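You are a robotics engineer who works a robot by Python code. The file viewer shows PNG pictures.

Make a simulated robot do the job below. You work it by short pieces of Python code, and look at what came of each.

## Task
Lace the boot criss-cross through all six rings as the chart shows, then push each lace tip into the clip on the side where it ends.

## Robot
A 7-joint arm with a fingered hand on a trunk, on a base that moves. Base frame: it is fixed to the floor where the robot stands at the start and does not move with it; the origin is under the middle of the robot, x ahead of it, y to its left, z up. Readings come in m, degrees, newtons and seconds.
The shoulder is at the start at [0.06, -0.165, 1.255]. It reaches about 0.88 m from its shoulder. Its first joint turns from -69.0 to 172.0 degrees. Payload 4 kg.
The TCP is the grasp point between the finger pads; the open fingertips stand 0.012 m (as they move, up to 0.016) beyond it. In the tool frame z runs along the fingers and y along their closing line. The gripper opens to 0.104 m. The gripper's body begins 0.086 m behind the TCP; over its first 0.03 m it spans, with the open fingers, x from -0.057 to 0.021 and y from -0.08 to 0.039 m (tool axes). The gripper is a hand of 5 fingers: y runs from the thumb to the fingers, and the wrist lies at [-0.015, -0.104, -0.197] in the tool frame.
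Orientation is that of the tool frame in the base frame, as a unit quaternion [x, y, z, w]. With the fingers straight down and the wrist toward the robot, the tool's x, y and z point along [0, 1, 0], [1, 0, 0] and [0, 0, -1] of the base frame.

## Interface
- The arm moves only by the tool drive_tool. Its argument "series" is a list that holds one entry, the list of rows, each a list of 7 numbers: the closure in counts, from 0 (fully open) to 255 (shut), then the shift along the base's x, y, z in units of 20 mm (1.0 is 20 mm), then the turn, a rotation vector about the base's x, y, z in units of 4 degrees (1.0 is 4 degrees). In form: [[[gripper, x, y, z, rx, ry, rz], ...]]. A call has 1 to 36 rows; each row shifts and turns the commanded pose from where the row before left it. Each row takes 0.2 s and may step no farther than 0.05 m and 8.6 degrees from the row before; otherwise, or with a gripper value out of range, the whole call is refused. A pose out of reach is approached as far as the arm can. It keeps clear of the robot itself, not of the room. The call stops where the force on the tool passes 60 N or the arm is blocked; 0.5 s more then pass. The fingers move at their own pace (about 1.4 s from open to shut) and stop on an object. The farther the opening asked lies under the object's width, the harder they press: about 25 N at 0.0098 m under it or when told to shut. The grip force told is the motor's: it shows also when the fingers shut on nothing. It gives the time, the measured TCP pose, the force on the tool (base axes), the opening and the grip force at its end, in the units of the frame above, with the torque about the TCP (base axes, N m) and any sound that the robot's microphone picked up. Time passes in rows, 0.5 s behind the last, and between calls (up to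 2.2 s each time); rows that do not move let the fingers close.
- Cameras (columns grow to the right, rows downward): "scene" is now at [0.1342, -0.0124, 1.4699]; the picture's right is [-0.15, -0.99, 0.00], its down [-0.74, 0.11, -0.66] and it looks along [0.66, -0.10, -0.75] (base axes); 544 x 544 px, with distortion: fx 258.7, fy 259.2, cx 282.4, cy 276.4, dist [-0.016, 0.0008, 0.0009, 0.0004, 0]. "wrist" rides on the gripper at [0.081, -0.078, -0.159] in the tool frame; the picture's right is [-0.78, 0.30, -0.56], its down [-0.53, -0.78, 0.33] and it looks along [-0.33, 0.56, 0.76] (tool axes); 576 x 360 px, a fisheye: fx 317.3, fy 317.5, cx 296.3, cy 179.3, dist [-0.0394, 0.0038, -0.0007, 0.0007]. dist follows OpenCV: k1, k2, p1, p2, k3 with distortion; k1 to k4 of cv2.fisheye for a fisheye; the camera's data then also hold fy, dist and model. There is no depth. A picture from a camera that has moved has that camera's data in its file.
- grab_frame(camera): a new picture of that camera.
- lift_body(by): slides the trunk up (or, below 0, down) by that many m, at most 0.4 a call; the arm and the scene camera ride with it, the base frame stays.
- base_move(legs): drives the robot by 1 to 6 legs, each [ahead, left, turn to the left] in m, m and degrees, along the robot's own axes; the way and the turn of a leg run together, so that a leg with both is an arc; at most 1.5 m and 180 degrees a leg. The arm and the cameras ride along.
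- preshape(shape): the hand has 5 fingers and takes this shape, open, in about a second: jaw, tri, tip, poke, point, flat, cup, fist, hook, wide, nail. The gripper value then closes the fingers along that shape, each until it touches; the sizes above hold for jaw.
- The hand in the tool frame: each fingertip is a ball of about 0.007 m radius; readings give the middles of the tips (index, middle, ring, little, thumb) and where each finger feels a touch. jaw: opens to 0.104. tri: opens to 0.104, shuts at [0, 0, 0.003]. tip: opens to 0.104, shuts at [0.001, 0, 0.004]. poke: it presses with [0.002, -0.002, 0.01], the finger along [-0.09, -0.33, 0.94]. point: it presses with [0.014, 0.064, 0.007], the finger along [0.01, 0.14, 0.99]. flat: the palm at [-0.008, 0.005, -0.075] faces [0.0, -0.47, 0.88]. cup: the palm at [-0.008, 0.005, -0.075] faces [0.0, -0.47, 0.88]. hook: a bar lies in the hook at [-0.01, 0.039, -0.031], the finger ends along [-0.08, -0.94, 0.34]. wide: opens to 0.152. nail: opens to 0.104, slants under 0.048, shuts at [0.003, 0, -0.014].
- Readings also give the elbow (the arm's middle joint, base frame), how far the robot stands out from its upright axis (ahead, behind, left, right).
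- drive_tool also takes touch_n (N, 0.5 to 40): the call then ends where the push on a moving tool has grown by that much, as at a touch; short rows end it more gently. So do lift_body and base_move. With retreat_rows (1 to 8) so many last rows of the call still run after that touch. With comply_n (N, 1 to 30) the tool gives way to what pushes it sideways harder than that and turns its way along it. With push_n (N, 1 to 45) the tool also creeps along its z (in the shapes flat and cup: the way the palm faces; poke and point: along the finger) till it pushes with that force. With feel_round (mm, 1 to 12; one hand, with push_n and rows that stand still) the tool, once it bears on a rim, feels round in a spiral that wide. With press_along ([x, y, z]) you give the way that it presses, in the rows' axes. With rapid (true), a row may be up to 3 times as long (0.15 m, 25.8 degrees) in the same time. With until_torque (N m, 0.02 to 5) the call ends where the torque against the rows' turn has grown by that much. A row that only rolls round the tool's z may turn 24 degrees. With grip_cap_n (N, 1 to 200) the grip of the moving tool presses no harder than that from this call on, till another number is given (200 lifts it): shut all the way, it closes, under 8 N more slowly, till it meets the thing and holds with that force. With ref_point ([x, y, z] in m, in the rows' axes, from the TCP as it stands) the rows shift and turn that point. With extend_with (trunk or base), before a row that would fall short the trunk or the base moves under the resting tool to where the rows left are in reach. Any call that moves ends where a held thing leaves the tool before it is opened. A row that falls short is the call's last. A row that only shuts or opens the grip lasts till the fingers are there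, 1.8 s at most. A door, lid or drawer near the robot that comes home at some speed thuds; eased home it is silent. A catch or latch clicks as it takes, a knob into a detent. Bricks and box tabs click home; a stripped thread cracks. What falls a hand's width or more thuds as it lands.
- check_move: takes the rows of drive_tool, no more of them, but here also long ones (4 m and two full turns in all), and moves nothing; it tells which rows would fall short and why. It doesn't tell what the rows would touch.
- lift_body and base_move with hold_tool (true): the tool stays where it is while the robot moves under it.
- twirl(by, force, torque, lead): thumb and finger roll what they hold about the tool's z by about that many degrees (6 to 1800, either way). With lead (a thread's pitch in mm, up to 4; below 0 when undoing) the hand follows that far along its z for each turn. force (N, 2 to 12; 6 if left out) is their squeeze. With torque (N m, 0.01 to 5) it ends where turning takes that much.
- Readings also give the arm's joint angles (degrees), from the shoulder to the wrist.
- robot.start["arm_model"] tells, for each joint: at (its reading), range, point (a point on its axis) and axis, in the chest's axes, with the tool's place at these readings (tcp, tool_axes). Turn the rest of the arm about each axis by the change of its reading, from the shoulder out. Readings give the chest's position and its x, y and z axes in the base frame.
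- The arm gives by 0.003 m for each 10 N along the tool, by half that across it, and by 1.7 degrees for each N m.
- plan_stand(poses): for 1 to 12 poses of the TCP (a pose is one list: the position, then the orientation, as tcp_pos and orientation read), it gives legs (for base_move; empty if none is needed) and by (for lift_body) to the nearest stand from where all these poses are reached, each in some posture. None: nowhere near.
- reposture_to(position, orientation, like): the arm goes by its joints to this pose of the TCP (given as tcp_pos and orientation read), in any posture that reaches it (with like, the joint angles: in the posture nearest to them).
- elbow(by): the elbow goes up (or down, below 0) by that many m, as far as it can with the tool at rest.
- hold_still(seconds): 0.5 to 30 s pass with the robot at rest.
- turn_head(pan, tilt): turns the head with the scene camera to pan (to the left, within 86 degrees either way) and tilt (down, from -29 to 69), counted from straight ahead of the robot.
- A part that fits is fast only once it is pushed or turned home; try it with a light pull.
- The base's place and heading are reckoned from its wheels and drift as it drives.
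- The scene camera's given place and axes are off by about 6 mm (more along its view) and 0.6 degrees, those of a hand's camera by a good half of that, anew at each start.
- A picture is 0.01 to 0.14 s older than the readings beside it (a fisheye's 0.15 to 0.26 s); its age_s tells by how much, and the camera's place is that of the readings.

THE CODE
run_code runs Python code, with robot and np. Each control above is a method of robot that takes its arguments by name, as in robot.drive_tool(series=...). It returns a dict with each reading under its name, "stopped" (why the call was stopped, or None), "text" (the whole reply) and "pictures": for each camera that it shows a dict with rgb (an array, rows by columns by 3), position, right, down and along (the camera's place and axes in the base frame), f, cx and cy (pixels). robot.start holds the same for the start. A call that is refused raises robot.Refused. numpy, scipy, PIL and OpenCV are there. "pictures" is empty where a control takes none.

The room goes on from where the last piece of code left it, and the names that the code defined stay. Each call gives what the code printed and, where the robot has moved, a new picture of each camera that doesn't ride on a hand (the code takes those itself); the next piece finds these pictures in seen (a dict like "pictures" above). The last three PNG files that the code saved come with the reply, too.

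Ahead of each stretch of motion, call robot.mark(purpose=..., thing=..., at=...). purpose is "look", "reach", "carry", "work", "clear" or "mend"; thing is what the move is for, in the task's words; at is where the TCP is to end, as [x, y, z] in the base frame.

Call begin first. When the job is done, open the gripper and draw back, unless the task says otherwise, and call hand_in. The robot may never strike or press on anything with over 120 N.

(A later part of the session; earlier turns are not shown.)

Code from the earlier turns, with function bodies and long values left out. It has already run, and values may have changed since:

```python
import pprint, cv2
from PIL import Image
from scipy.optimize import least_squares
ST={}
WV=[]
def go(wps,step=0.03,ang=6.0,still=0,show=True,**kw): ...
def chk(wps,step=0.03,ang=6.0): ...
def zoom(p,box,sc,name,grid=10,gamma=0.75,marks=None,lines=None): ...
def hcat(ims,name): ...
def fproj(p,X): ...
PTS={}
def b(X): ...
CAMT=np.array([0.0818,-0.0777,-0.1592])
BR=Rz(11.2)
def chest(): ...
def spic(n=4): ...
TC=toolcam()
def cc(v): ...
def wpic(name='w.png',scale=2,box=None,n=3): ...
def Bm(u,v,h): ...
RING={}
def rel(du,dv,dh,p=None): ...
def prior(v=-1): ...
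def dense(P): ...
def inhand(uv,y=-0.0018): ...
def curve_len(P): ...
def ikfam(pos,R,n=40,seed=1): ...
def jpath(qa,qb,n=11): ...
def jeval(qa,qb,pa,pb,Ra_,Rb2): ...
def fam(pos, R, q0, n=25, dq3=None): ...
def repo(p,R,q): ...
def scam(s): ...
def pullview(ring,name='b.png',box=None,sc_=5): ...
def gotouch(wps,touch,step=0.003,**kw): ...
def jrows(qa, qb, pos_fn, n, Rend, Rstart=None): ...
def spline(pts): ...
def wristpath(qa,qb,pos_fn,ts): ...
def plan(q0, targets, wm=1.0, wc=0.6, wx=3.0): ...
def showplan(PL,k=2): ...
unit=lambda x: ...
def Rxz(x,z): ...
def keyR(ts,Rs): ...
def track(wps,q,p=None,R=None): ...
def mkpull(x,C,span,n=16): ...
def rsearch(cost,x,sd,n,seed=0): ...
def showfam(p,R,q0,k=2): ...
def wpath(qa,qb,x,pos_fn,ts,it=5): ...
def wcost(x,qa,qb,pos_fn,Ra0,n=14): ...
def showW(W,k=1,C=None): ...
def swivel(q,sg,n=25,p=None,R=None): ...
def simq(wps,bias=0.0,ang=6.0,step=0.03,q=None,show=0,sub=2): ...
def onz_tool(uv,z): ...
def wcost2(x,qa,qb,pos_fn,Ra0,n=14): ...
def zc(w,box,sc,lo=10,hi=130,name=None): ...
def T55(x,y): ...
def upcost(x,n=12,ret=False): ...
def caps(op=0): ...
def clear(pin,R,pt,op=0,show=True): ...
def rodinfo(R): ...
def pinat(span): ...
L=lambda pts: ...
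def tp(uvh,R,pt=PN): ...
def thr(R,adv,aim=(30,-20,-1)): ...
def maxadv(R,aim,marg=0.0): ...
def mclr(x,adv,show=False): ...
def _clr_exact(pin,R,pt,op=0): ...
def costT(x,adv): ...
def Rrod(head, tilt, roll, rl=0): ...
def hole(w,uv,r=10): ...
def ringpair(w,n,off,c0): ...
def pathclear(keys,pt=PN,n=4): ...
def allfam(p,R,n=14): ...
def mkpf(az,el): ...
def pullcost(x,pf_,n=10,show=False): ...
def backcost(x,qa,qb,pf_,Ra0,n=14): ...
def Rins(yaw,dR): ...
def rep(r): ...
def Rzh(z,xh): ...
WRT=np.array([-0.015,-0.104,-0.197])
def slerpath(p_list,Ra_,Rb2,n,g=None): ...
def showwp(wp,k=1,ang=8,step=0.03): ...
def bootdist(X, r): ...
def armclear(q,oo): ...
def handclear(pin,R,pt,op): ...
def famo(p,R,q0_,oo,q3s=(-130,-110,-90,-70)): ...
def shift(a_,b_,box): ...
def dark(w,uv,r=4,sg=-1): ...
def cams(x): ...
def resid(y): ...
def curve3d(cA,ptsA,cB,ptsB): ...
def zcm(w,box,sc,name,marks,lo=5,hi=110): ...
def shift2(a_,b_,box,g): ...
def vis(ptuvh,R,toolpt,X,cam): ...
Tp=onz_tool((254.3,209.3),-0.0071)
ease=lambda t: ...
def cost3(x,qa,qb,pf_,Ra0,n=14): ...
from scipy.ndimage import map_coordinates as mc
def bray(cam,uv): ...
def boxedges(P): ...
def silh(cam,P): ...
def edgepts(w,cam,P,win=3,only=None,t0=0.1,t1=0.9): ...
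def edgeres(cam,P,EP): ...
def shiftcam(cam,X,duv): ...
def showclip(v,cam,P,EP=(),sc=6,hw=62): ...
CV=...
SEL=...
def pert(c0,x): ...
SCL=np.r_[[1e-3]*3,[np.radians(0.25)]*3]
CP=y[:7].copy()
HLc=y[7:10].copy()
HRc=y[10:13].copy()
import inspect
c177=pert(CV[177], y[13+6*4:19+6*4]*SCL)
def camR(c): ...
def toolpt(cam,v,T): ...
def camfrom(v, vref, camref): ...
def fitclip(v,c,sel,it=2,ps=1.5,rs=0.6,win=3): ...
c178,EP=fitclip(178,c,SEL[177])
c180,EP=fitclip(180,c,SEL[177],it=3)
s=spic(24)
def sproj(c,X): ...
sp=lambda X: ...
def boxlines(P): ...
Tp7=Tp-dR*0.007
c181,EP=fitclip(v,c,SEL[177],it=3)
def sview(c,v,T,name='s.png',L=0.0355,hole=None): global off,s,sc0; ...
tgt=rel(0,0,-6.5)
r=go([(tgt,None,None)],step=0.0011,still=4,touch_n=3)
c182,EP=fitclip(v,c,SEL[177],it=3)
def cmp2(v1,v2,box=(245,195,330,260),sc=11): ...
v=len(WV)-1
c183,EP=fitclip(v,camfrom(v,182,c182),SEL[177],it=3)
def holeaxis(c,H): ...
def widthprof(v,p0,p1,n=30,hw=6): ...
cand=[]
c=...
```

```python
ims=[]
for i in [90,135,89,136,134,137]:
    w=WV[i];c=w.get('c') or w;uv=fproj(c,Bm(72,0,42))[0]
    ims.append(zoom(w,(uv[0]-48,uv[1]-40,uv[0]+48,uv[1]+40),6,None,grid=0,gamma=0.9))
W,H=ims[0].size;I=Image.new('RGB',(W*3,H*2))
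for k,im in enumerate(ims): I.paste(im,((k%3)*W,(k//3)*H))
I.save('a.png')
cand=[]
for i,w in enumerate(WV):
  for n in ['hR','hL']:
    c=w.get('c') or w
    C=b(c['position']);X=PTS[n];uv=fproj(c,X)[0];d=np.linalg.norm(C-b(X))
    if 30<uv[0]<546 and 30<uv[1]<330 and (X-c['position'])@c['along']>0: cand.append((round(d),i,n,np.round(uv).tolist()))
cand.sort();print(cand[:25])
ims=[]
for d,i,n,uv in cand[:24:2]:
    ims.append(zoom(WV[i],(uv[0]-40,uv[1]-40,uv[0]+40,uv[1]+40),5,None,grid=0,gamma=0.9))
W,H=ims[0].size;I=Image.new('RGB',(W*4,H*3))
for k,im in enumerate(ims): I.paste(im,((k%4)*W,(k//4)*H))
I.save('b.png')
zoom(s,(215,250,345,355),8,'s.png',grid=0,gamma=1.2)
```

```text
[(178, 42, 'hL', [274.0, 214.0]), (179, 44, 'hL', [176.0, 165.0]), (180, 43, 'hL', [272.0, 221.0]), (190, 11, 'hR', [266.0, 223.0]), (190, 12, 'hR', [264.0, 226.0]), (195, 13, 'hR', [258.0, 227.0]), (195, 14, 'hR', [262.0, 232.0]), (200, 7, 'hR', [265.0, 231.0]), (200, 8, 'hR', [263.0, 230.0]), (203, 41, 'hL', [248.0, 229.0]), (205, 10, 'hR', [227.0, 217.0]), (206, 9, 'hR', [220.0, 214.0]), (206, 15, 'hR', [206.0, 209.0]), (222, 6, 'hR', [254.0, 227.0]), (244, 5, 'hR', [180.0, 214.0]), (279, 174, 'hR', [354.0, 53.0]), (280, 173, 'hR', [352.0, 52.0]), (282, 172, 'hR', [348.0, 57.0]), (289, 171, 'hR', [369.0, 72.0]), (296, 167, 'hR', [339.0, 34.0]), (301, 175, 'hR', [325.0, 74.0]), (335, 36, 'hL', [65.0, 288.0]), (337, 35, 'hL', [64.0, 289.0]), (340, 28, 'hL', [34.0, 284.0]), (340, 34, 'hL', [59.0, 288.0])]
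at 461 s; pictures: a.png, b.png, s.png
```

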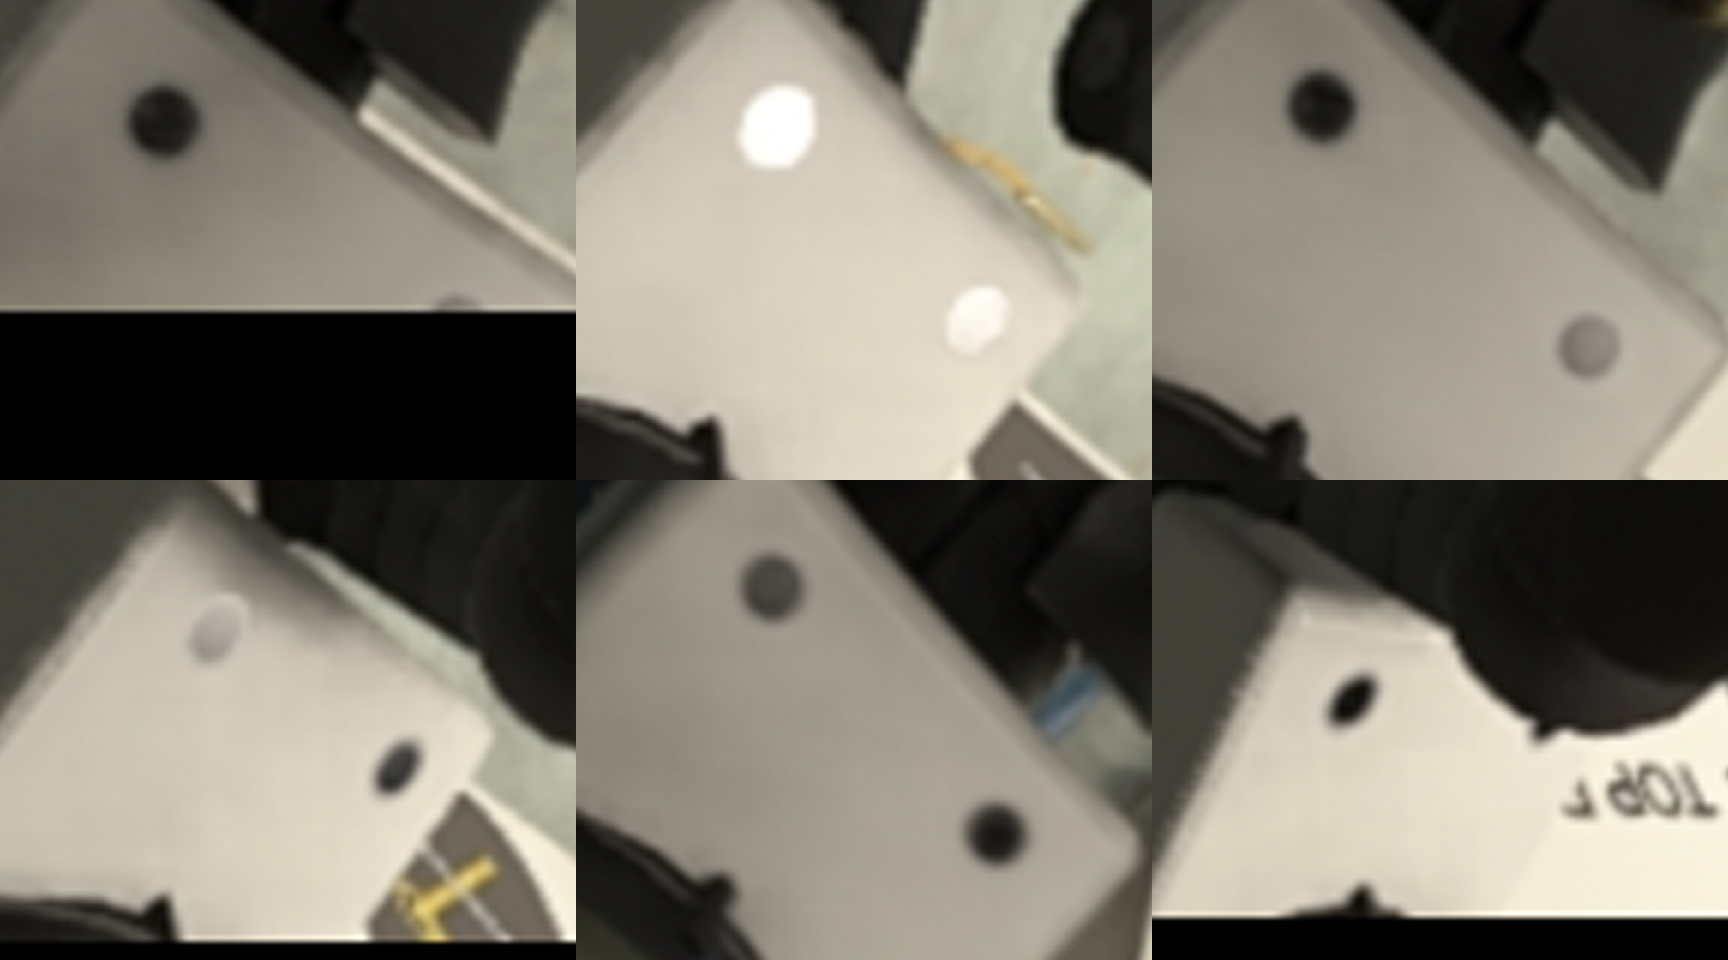

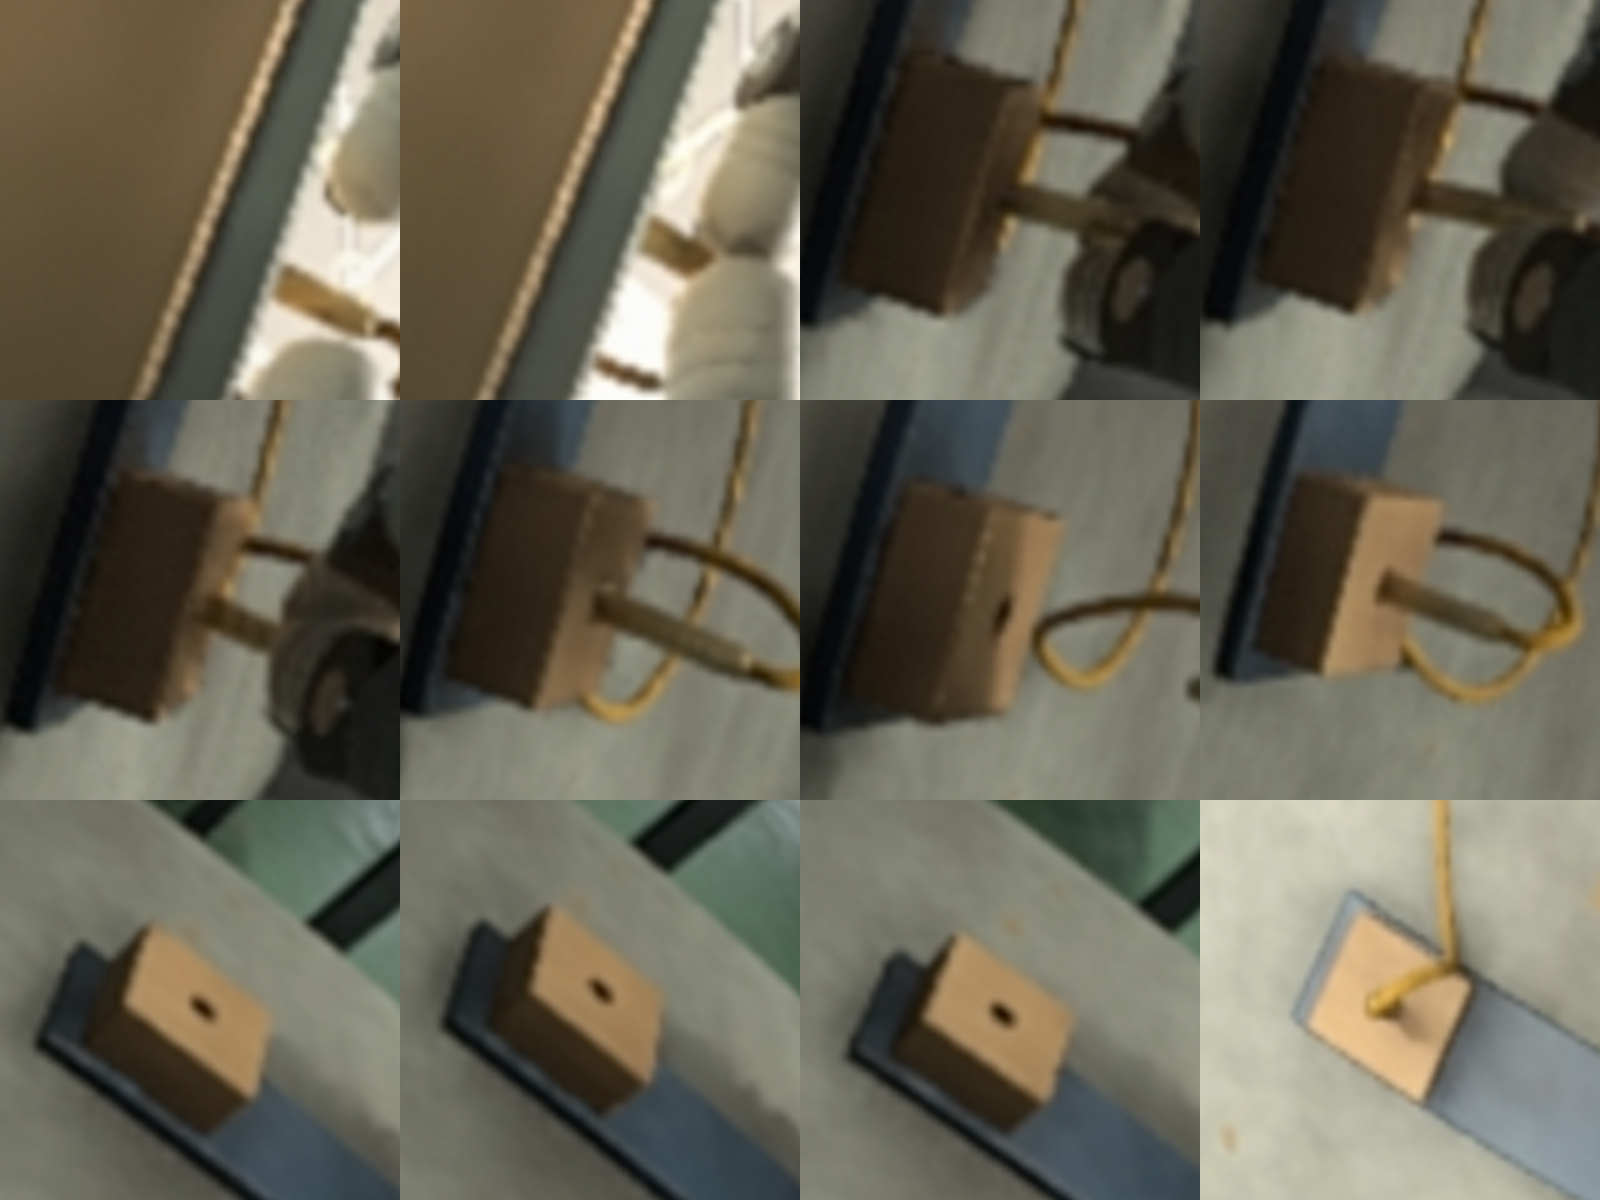

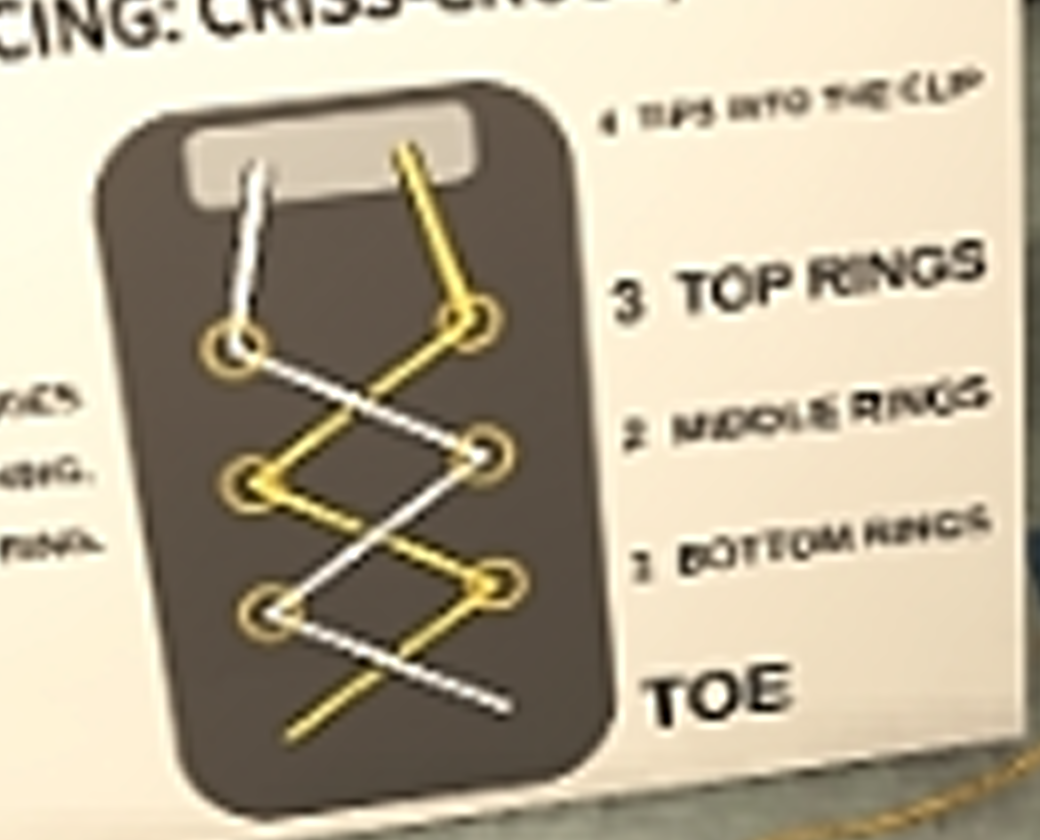

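```python
s=spic(16);sc0=scam(s)
tcp=toolpt(c183,183,np.zeros(3));Rn=WV[183]['R']
dcam=Rn.T@(sc0['position']-tcp);print('scene cam in tool',dcam*1000,unit(dcam))
print('tool axes in boot',BR.T@Rn)
hp=sproj(sc0,Bm(*HLc))[0];print(hp)
off=np.array([-0.55,-0.4])
mk=[toolpt(c183,183,np.array(t)) for t in ST['r']['fingertips']]
ax=[sp(np.array([tcp,tcp+Rn[:,k]*0.03])) for k in range(3)]
zoom(s,(380,235,480,310),11,'s.png',grid=10,gamma=0.8,marks=list(sp(np.array(mk))),lines=ax);print(ax)
```

```text
scene cam in tool [-391.4386  382.5958 -270.2613] [-0.6412  0.6267 -0.4427]
tool axes in boot [[-0.0331 -0.2774  0.9602]
 [-0.0538  0.9598  0.2755]
 [-0.998  -0.0425 -0.0467]]
[396.1119 269.2913]
[array([[407.2769, 258.17  ],
       [403.4189, 268.1152]]), array([[407.2769, 258.17  ],
       [395.9095, 262.7549]]), array([[407.2769, 258.17  ],
       [397.5437, 249.89  ]])]
at 461 s; pictures: s.png
```

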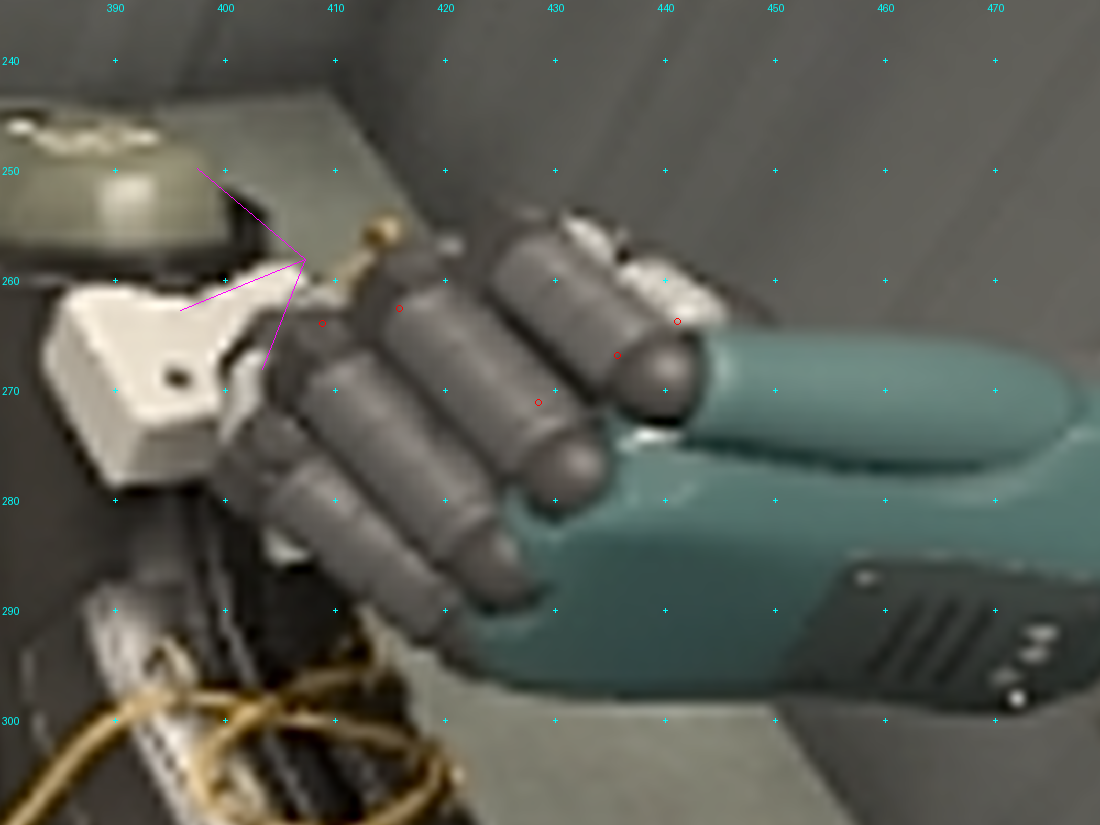

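```python
def rodfit(v,p0,p1,a0,a1,sh0,plot=None):
    # fit a two-width rod with a shoulder to the blue channel; returns shoulder pixel, direction, widths
    from scipy.special import erf
    im=WV[v]['rgb'].astype(float)[...,2];p0=np.array(p0,float);t0=unit(np.array(p1)-p0);n0=np.array([-t0[1],t0[0]])
    yy,xx=np.mgrid[190:250,245:300];P=np.stack([xx,yy],-1).reshape(-1,2).astype(float);a=(P-p0)@t0;c=(P-p0)@n0;m=(a>a0)&(a<a1)&(abs(c)<6.5);P=P[m];z=im[yy,xx].ravel()[m];a=a[m]
    def model(x):
        th,c0,sh,w1,w2,sg,bg,bx,by,f0,f1,f2=x;t=np.array([np.cos(th),np.sin(th)]);n=np.array([-t[1],t[0]]);A=(P-p0)@t;C=(P-p0)@n-c0
        band=lambda w:0.5*(erf((w/2-C)/sg/1.414)+erf((w/2+C)/sg/1.414));k=0.5*(1+erf((A-sh)/sg/1.414));al=band(w1)*(1-k)+band(w2)*k
        an=(A-a.mean())/10
        return (bg+bx*A+by*C)*(1-al)+al*(f0+f1*an+f2*an**2)
    x=least_squares(lambda x:model(x)-z,[np.arctan2(t0[1],t0[0]),0,sh0,5.5,7.3,0.8,np.percentile(z,80),0,0,np.percentile(z,10),0,0]).x
    t=np.array([np.cos(x[0]),np.sin(x[0])]);n=np.array([-t[1],t[0]]);S=p0+n*x[1]+t*x[2]
    print(v,'shoulder',np.round(S,2),'slope',round(np.degrees(x[0]),2),'w',np.round(x[3:6],2));return S,t
S178=rodfit(178,(254.3,209.3),(290,230),6,38,21);S177=rodfit(177,(254.3,209.3),(290,230),6,38,21)
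S180=rodfit(180,(270,219),(290,230),1,21,14);S181=rodfit(181,(266,216.5),(290,230),2,26,18);S183=rodfit(183,(275,226.2),(292,231.5),1,15.5,10.5)
# outer top edge of the clip against the wall: fit the vertical with the highlight's centre line
def hilite(v,cam):
    im=WV[v]['rgb'].astype(float).mean(2);out=[]
    for vv in np.linspace(-19,15,18):
        X=np.array([CP[0]+0.7,vv,CP[5]-0.7]);uv,u2=fproj(cam,np.array([Bm(*X),Bm(*(X+[0,0,1]))]));d=u2-uv;ss=np.arange(-4,4.01,0.05);pr=mc(im,[uv[1]+ss*d[1],uv[0]+ss*d[0]],order=3);out.append(ss[pr.argmax()])
    return np.array(out)
for v_,c_ in [(177,c177),(178,c178),(180,c180),(181,c181),(183,c183)]:
    hh=hilite(v_,c_);print(v_,np.round(hh,1),np.round(np.median(hh),2),np.round(b(c_['position']),1))
```

```text
178 shoulder [273.38 220.68] slope 29.76 w [6.12 7.91 0.89]
177 shoulder [273.17 220.6 ] slope 29.58 w [6.18 7.94 0.89]
180 shoulder [281.73 225.64] slope 28.88 w [6.02 7.84 0.93]
181 shoulder [281.44 225.49] slope 28.76 w [5.96 7.84 0.95]
183 shoulder [285.47 229.66] slope 18.62 w [5.87 7.34 0.9 ]
177 [3.1 2.8 2.5 2.7 2.8 2.4 2.8 2.5 2.4 2.8 2.7 2.3 2.6 2.4 2.2 3.  2.6 2.3] 2.62 [ -52.8 -134.6   31.8]
178 [ 0.   0.1 -0.1  0.1 -0.3 -0.2  0.3  0.2 -0.1 -0.1 -0.  -0.1 -0.1 -0.2 -0.3 -0.2 -0.2 -0.2] -0.08 [ -55.5 -131.6    7.8]
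180 [-0.4 -0.4 -0.   2.   1.5  1.5  4.   4.  -0.2 -0.4 -0.4 -0.4 -0.4 -0.4 -0.5 -0.5 -0.7 -0.5] -0.38 [ -57.6 -132.8   -5.2]
181 [ 0.1  0.3  0.3  0.2  0.3 -0.   0.4  4.   0.3  4.   0.2  0.3  0.2  0.1  0.   0.1  0.1  0. ] 0.22 [ -55.1 -132.1   -1.2]
183 [0.6 0.6 0.5 0.6 0.7 0.5 2.9 4.  2.2 2.1 3.8 4.  0.9 0.6 0.6 0.4 0.4 0.4] 0.65 [ -55.4 -131.9   -7.7]
at 461 s; pictures: none, as the robot has not moved
```

```python
def vshift(c,dh):
    q=dict(c);q['position']=c['position']+np.array([0,0,dh/1000]);return q
for v_,c_,S,dh in [(178,c178,S178,0),(180,c180,S180,0.3),(181,c181,S181,-0.3),(183,c183,S183,-0.7)]:
    pt=S[0]-22.7*S[1];C,D=bray(vshift(c_,dh),pt);print(v_,np.round(pt,1))
    for L in (168,172,176,180,184,188): print('   ',L,np.round(C+D[0]*L,1))
print(np.linalg.norm(Tp-TC['position']),np.linalg.norm(Tp7-TC['position']),TC['position'],CAMT)
```

```text
178 [253.7 209.4]
    168 [ 64.  -19.6  45.2]
    172 [ 66.8 -17.   46.1]
    176 [ 69.7 -14.3  47. ]
    180 [ 72.5 -11.6  47.8]
    184 [75.4 -9.  48.7]
    188 [78.2 -6.3 49.6]
180 [261.9 214.7]
    168 [ 61.  -21.6  37.5]
    172 [ 63.8 -19.   38.5]
    176 [ 66.6 -16.3  39.5]
    180 [ 69.4 -13.7  40.5]
    184 [ 72.3 -11.   41.5]
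    188 [75.1 -8.4 42.5]
181 [261.5 214.6]
    168 [ 63.6 -20.9  40.7]
    172 [ 66.4 -18.3  41.7]
    176 [ 69.2 -15.6  42.7]
    180 [ 72.  -13.   43.7]
    184 [ 74.9 -10.3  44.7]
    188 [77.7 -7.7 45.7]
183 [264.  222.4]
    168 [ 64.5 -23.3  37. ]
    172 [ 67.4 -20.7  38.1]
    176 [ 70.2 -18.1  39.1]
    180 [ 73.1 -15.5  40.2]
    184 [ 75.9 -12.9  41.3]
    188 [ 78.8 -10.4  42.4]
0.17726431268132678 0.17898449426762805 [ 0.0833 -0.0773 -0.1587] [ 0.0818 -0.0777 -0.1592]
at 461 s; pictures: none, as the robot has not moved
```

```python
def sray(c,uv):
    K=np.array([[c['f'],0,c['cx']],[0,c['fy'],c['cy']],[0,0,1]])
    n=cv2.undistortPoints((np.array(uv,float)-off).reshape(-1,1,2),K,np.array(c['dist'],float))[0,0];return c['position'],unit(camR(c)@np.r_[n,1])
def onx(uv,x):
    C,d=sray(sc0,uv);Ct=Rn.T@(C-tcp)*1000;dt=Rn.T@d;return Ct+dt*(x-Ct[0])/dt[0]
for n,uv,x in [('midPIP',(407.8,266.5),-9.5),('midMCP',(424,286),-12),('ringPIP',(417.5,259.5),-26),('idxPIP',(404,276.5),7),('idxMCP',(420,291),8),('idxDIP',(403.5,267.5),5.5),('litPIP',(428,256.5),-42)]:
    print(n,np.round(onx(uv,x),1))
# rod hypotheses for view 183 in the scene picture
c_=vshift(c183,-0.7);C,D=bray(c_,S183[0]-22.7*S183[1]);C2,D2=bray(c_,S183[0]+17*S183[1]);ls=[]
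for L in (176,181,186.5):
    P0=C+D[0]*L;P1=C2+D2[0]*184.3;d=unit(P1-P0);rear=P0+d*35.5;print(L,np.round(P0,1),np.round(P1,1),np.round(rear,1),'rear px',fproj(c_,Bm(*rear))[0].round(1),'dR',np.round(-Rn.T@BR@d,3));ls.append(sp(np.array([Bm(*P0),Bm(*rear)])))
print(b(toolpt(c_,183,np.array([0.001,-0.0018,-0.0092]))),np.linalg.norm(np.array([0.001,-0.0018,-0.0092])-TC['position']),fproj(c_,toolpt(c_,183,np.array([0.001,-0.0018,-0.0092]))))
a=zoom(s,(400,248,422,272),30,None,grid=0,gamma=0.9,lines=ls);a2=zoom(s,(400,248,422,272),30,None,grid=0,gamma=0.9);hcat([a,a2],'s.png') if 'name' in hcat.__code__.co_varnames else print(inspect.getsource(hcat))
```

```text
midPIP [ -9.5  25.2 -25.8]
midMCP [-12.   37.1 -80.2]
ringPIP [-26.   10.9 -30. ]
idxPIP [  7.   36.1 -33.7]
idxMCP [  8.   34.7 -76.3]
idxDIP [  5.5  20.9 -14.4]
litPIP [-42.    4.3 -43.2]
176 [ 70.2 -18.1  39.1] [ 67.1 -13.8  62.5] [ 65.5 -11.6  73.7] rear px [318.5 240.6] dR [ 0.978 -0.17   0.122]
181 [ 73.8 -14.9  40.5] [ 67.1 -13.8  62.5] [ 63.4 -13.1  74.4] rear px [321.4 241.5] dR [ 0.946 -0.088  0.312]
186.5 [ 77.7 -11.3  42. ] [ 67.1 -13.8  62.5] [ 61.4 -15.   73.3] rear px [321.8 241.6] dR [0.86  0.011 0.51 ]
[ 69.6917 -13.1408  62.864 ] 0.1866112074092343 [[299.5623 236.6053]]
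at 461 s; pictures: s.png
```

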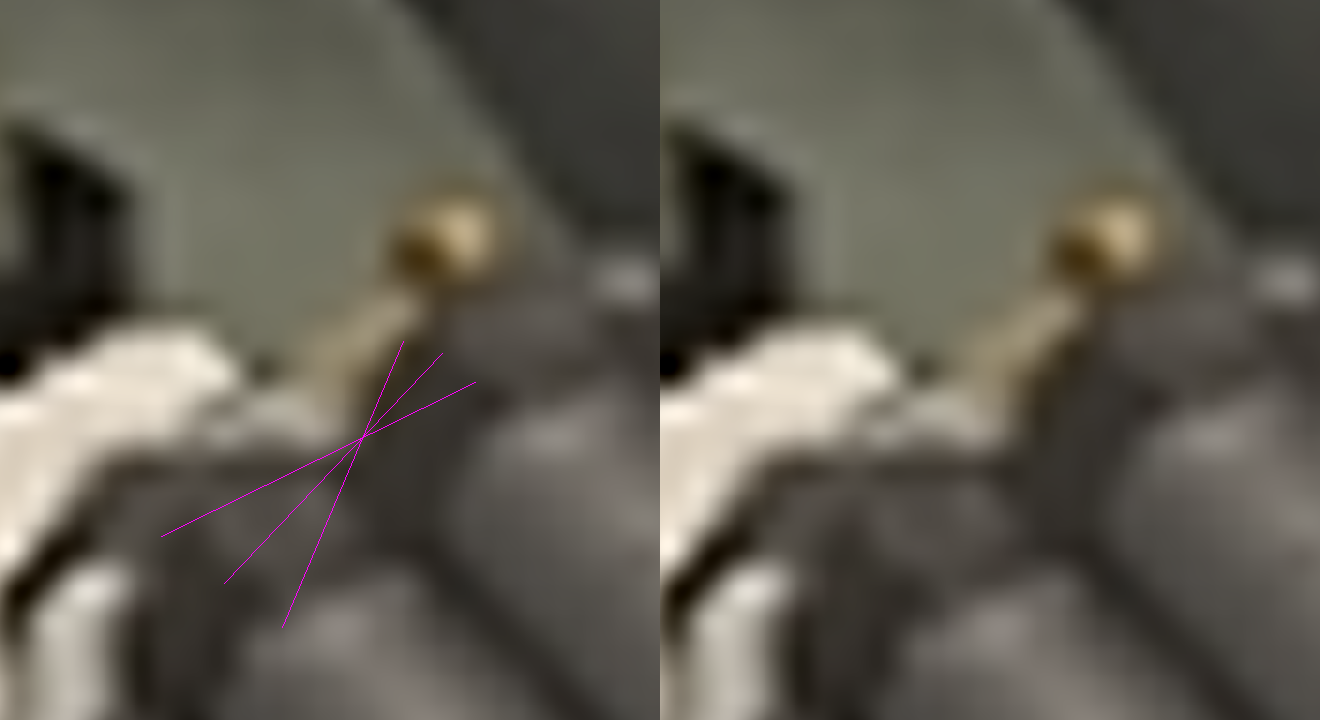

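```python
def occl(Xt,Ct):
    # clearance (mm) of the sight line from tool point Xt to the camera Ct past the fingers
    F=[('i',[(3.9,5.6,-12.4),(5.5,20.9,-15.5),(7,36,-33.7),(8,34.7,-76)],(7,7.5,8.5,10)),('m',[(-8,-2.4,-53),(-9,5,-32),(-9.5,25.2,-25.8),(-12,37,-80)],(7,7.5,9,10)),('r',[(-26,-3,-40),(-26,11,-30),(-27,30,-78)],(7,9,10))]
    d=unit(Ct-Xt);best=(1e9,'')
    for n,P,rr in F:
        P=np.array(P,float)
        for i in range(len(P)-1):
            for t in np.linspace(0,1,8):
                c=P[i]+(P[i+1]-P[i])*t-Xt;r_=rr[i]+(rr[i+1]-rr[i])*t;a=max(c@d,0);best=min(best,(round(np.linalg.norm(c-a*d)-r_,1),n+str(i)))
    return best
for dRt in [unit(np.array([0.998,0.033,0.052])),unit(np.array([0.96,-0.088,0.27]))]:
  Pn=np.array([1,-1.8,-9.2])+dRt*23
  for yaw in (106,116,126,136,146):
    R_=Rins(yaw,dRt);tc=Bm(HRc[0],HRc[1],47)-R_@Pn/1000;Ct=R_.T@(sc0['position']-tc)*1000
    print(yaw,[occl(Pn+dRt*k,Ct) for k in (5,0,-6,-12)],'cam',np.round(b(tc+R_@CAMT)),'wr',np.round(b(tc+R_@WRT)))
o,Rb_=chest()
for yaw in (120,135):
    R_=Rins(yaw,dRt);tc=Bm(HRc[0],HRc[1],47)-R_@Pn/1000
    showwp([(rel(0,0,6),None,None),(tc,R_,None)],k=2);chk([(rel(0,0,6),None,None),(tc,R_,None)])
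```

```text
106 [(np.float64(-3.5), 'i1'), (np.float64(-4.3), 'm1'), (np.float64(-8.3), 'm1'), (np.float64(-5.7), 'm1')] cam [ -56. -131.   -0.] wr [ -81. -163.   99.]
116 [(np.float64(-7.2), 'i1'), (np.float64(-5.7), 'i0'), (np.float64(-6.3), 'i0'), (np.float64(-6.5), 'i0')] cam [ -34. -152.   -0.] wr [ -53. -187.   99.]
126 [(np.float64(-4.6), 'i0'), (np.float64(-5.4), 'i0'), (np.float64(-5.2), 'i0'), (np.float64(-5.1), 'i0')] cam [  -8. -168.   -0.] wr [ -21. -205.   99.]
136 [(np.float64(-1.0), 'i0'), (np.float64(-1.8), 'i0'), (np.float64(-2.7), 'i0'), (np.float64(-3.5), 'i0')] cam [  20. -179.   -0.] wr [  14. -218.   99.]
146 [(np.float64(3.0), 'i0'), (np.float64(1.5), 'i0'), (np.float64(-0.3), 'i0'), (np.float64(-2.2), 'i0')] cam [  49. -185.   -0.] wr [  50. -225.   99.]
106 [(np.float64(-6.2), 'i1'), (np.float64(-4.0), 'i1'), (np.float64(-3.4), 'i0'), (np.float64(-5.6), 'm2')] cam [ -71. -127.   26.] wr [ -71. -164.  127.]
116 [(np.float64(-5.2), 'i1'), (np.float64(-7.4), 'i1'), (np.float64(-6.3), 'i0'), (np.float64(-6.5), 'i0')] cam [ -49. -150.   26.] wr [ -43. -186.  127.]
126 [(np.float64(-2.0), 'i0'), (np.float64(-4.7), 'i0'), (np.float64(-5.0), 'i0'), (np.float64(-4.8), 'i0')] cam [ -23. -169.   26.] wr [ -11. -203.  127.]
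136 [(np.float64(1.0), 'i0'), (np.float64(-0.7), 'i0'), (np.float64(-1.8), 'i0'), (np.float64(-2.9), 'i0')] cam [   5. -183.   26.] wr [  23. -215.  127.]
146 [(np.float64(4.7), 'i0'), (np.float64(3.0), 'i0'), (np.float64(0.9), 'i0'), (np.float64(-1.3), 'i0')] cam [  35. -192.   26.] wr [  58. -220.  127.]
1 [ 104   98 -123  102    1   52  -14] tcp [78 -9 67] cam [ -53 -141    6] wr [ -67 -175  107] elb [-371 -187  207] g [ 0.99 -0.    0.13]
3 [ 104   92 -120   94   -5   64    0] tcp [77 -8 69] cam [ -39 -158   26] wr [ -31 -194  127] elb [-339 -188  217] g [ 0.96 -0.09  0.27]
err 0.0 maxdq [1. 3. 3. 4. 5. 6. 9.]
5 every row is in reach
fingertips at the last pose, as now bent (base frame): [[0.791, -0.047, 1.057], [0.771, -0.078, 1.078], [0.772, -0.084, 1.097], [0.772, -0.086, 1.109], [0.799, -0.06, 1.059]]
1 [ 104   96 -124  100    1   55  -15] tcp [77 -8 67] cam [ -46 -147    4] wr [ -60 -181  105] elb [-363 -188  209] g [0.99 0.01 0.11]
3 [ 104   88 -123   88   -3   74   -7] tcp [76 -7 68] cam [ -16 -172   20] wr [  -9 -207  122] elb [-313 -187  222] g [ 0.97 -0.05  0.22]
4 [ 104   82 -123   81   -3   83   -4] tcp [76 -6 69] cam [   2 -182   26] wr [  19 -214  127] elb [-283 -182  229] g [ 0.96 -0.09  0.27]
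err 0.0 maxdq [1. 5. 2. 7. 4. 9. 7.]
7 every row is in reach
fingertips at the last pose, as now bent (base frame): [[0.791, -0.049, 1.057], [0.779, -0.085, 1.078], [0.781, -0.09, 1.097], [0.782, -0.092, 1.109], [0.802, -0.06, 1.059]]
at 461 s; pictures: scene
```

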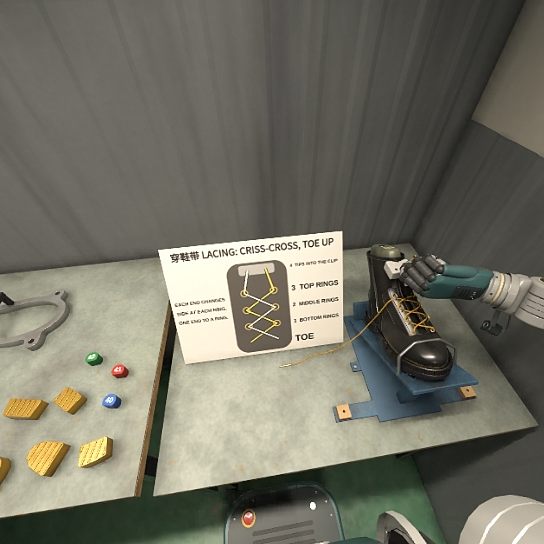

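```python
c_=vshift(c183,-0.7)
ls=[fproj(c_,dense(RING[n])) for n in ['L1','L2','L3','R1','R2','R3']]
print([l.mean(0).round() for l in ls])
a=zoom(WV[183],(205,0,365,150),6,None,grid=0,gamma=0.6,lines=ls);a2=zoom(WV[183],(205,0,365,150),6,None,grid=10,gamma=0.6);hcat([a,a2],'a.png')
print({n:np.round([b(x) for x in RING[n]],1).tolist() for n in ['R3']})
```

```text
[array([338.,  19.]), array([300.,  62.]), array([267., 102.]), array([333.,  37.]), array([285.,  93.]), array([246., 141.])]
{'R3': [[24.3, -19.9, -5.3], [24.3, -19.9, -1.3], [24.3, -19.9, 3.3], [25.3, -19.9, 5.9], [27.8, -19.9, 7.0], [30.3, -19.9, 7.1], [32.8, -19.9, 7.0], [35.3, -19.9, 5.9], [36.3, -19.9, 3.3], [36.3, -19.9, -1.3], [36.3, -19.9, -5.3]]}
at 461 s; pictures: a.png
```

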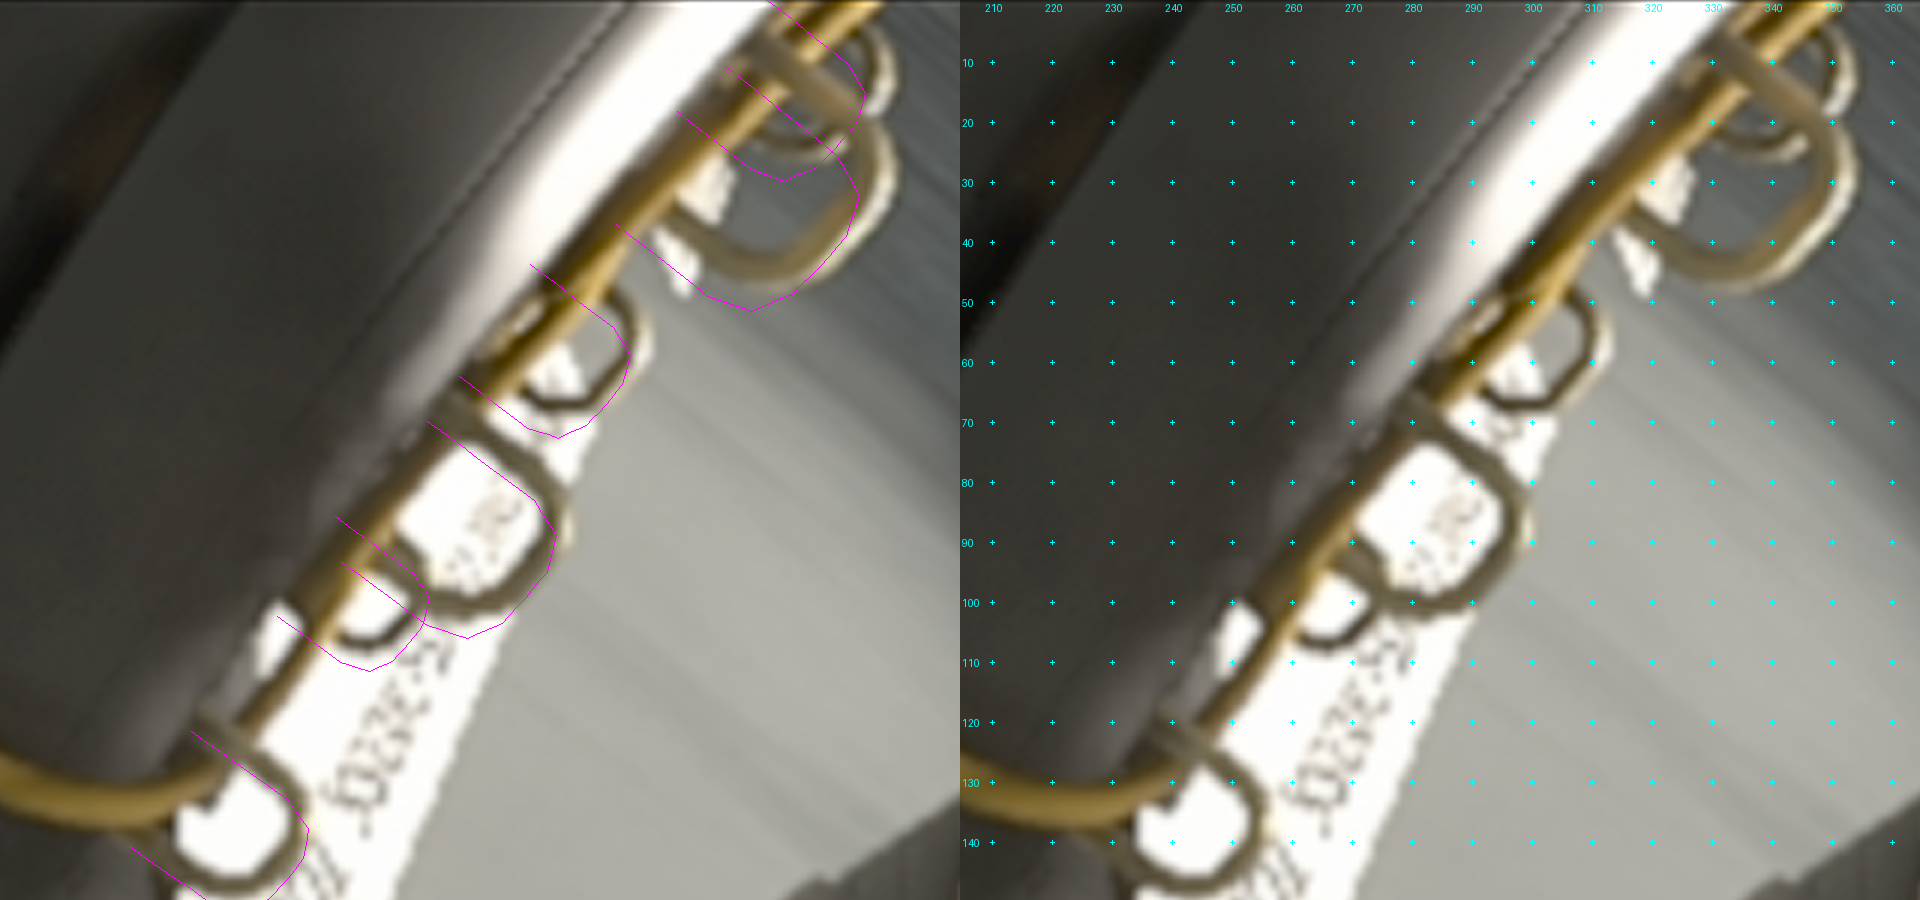

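```python
obs={'R1':{'legA':(339.5,12.7),'legB':(322.0,39.7),'top':(345.7,38.0)},
     'R2':{'legA':(287.0,73.6),'legB':(279.5,100.2),'top':(293.0,94.5)},
     'R3':{'legA':(246.5,124.8),'legB':(235.0,143.6),'top':(251.5,142.3)},
     'L2':{'legA':(307.5,49.7),'legB':(295.0,65.3),'top':(306.8,63.0)},
     'L3':{'legA':(269.5,92.5),'legB':(262.0,105.0),'top':(271.3,104.0)},
     'L1':{'legB':(336.0,22.7),'top':(350.0,16.5)}}
def ringres(c,obs):
    out=[]
    for n,d in obs.items():
        uv=fproj(c,dense(RING[n]));
        for k,p in d.items():
            p=np.array(p);A=uv[:-1];E=uv[1:]-A;L2=(E*E).sum(1)+1e-12;t=np.clip(((p-A)*E).sum(1)/L2,0,1);dd=np.linalg.norm(A+E*t[:,None]-p,axis=1);i=dd.argmin();out.append(np.cross(unit(E[i]),p-A[i]))
    return np.array(out)
EP183=edgepts(WV[183],c_,CP,3,SEL[177])
for wclip in (0,1):
    f=lambda x:np.r_[ringres(pert(c_,x*SCL),obs)/0.5,wclip*edgeres(pert(c_,x*SCL),CP,EP183)/1.0,x[:3]/5,x[3:]/1.0]
    x=least_squares(f,np.r_[BR@np.array([4,4,0]),0,0,0]).x;cr=pert(c_,x*SCL)
    print(np.round(x[:3]@BR,2),np.round(x[3:]@BR*0.25,2),'cam',np.round(b(cr['position']),1),'ringres',np.round(ringres(cr,obs),1),'clipres',np.round(edgeres(cr,CP,EP183),1),'hil',np.median(hilite(183,cr)))
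    print(' pinch',np.round(b(toolpt(cr,183,np.array([0.001,-0.0018,-0.0092]))),1))
ls=[fproj(cr,dense(RING[n])) for n in ['L1','L2','L3','R1','R2','R3']]+[fproj(cr,np.array([Bm(*(A+(B_-A)*t)) for t in np.linspace(0,1,5)])) for A,B_,_ in silh(cr,CP).values()]
zoom(WV[183],(190,0,365,260),5,'a.png',grid=0,gamma=0.6,lines=ls)
print('given cam',b(WV[183]['position']),'meas tcp',b(WV[183]['tcp']), 'prior',b(cc(183)['position']+prior(183)))
```

```text
[2.82 2.26 2.14] [ 0.1  -0.65 -0.22] cam [ -52.6 -129.    -7.9] ringres [ 0.3  0.5 -0.7  1.3  0.2  0.2 -0.4  0.7  0.4  0.6  1.6 -0.4  3.5  1.4  0.2  1.3 -0.9] clipres [-1.6 -1.8 -1.6 -1.6 -1.7 -0.4 -0.1 -0.4 -0.3 -0.3 -0.5] hil 0.8749999999999827
 pinch [ 72.1 -10.9  65. ]
[2.68 2.31 2.24] [ 0.1  -0.73 -0.09] cam [ -52.4 -129.3   -8. ] ringres [ 0.3  0.5 -0.7  1.3  0.2  0.2 -0.4  0.7  0.2  0.5  1.7 -0.4  3.3  1.5  0.1  1.5 -0.8] clipres [-1.4 -1.5 -1.3 -1.3 -1.5 -0.6 -0.4 -0.6 -0.5 -0.5 -0.7] hil 0.9249999999999825
 pinch [ 72.  -10.9  65.1]
given cam [ -56.0919 -129.0519   -9.2222] meas tcp [76.9935 -6.7729 60.6778] prior [ -56.8458 -129.4383  -10.7608]
at 461 s; pictures: a.png
```

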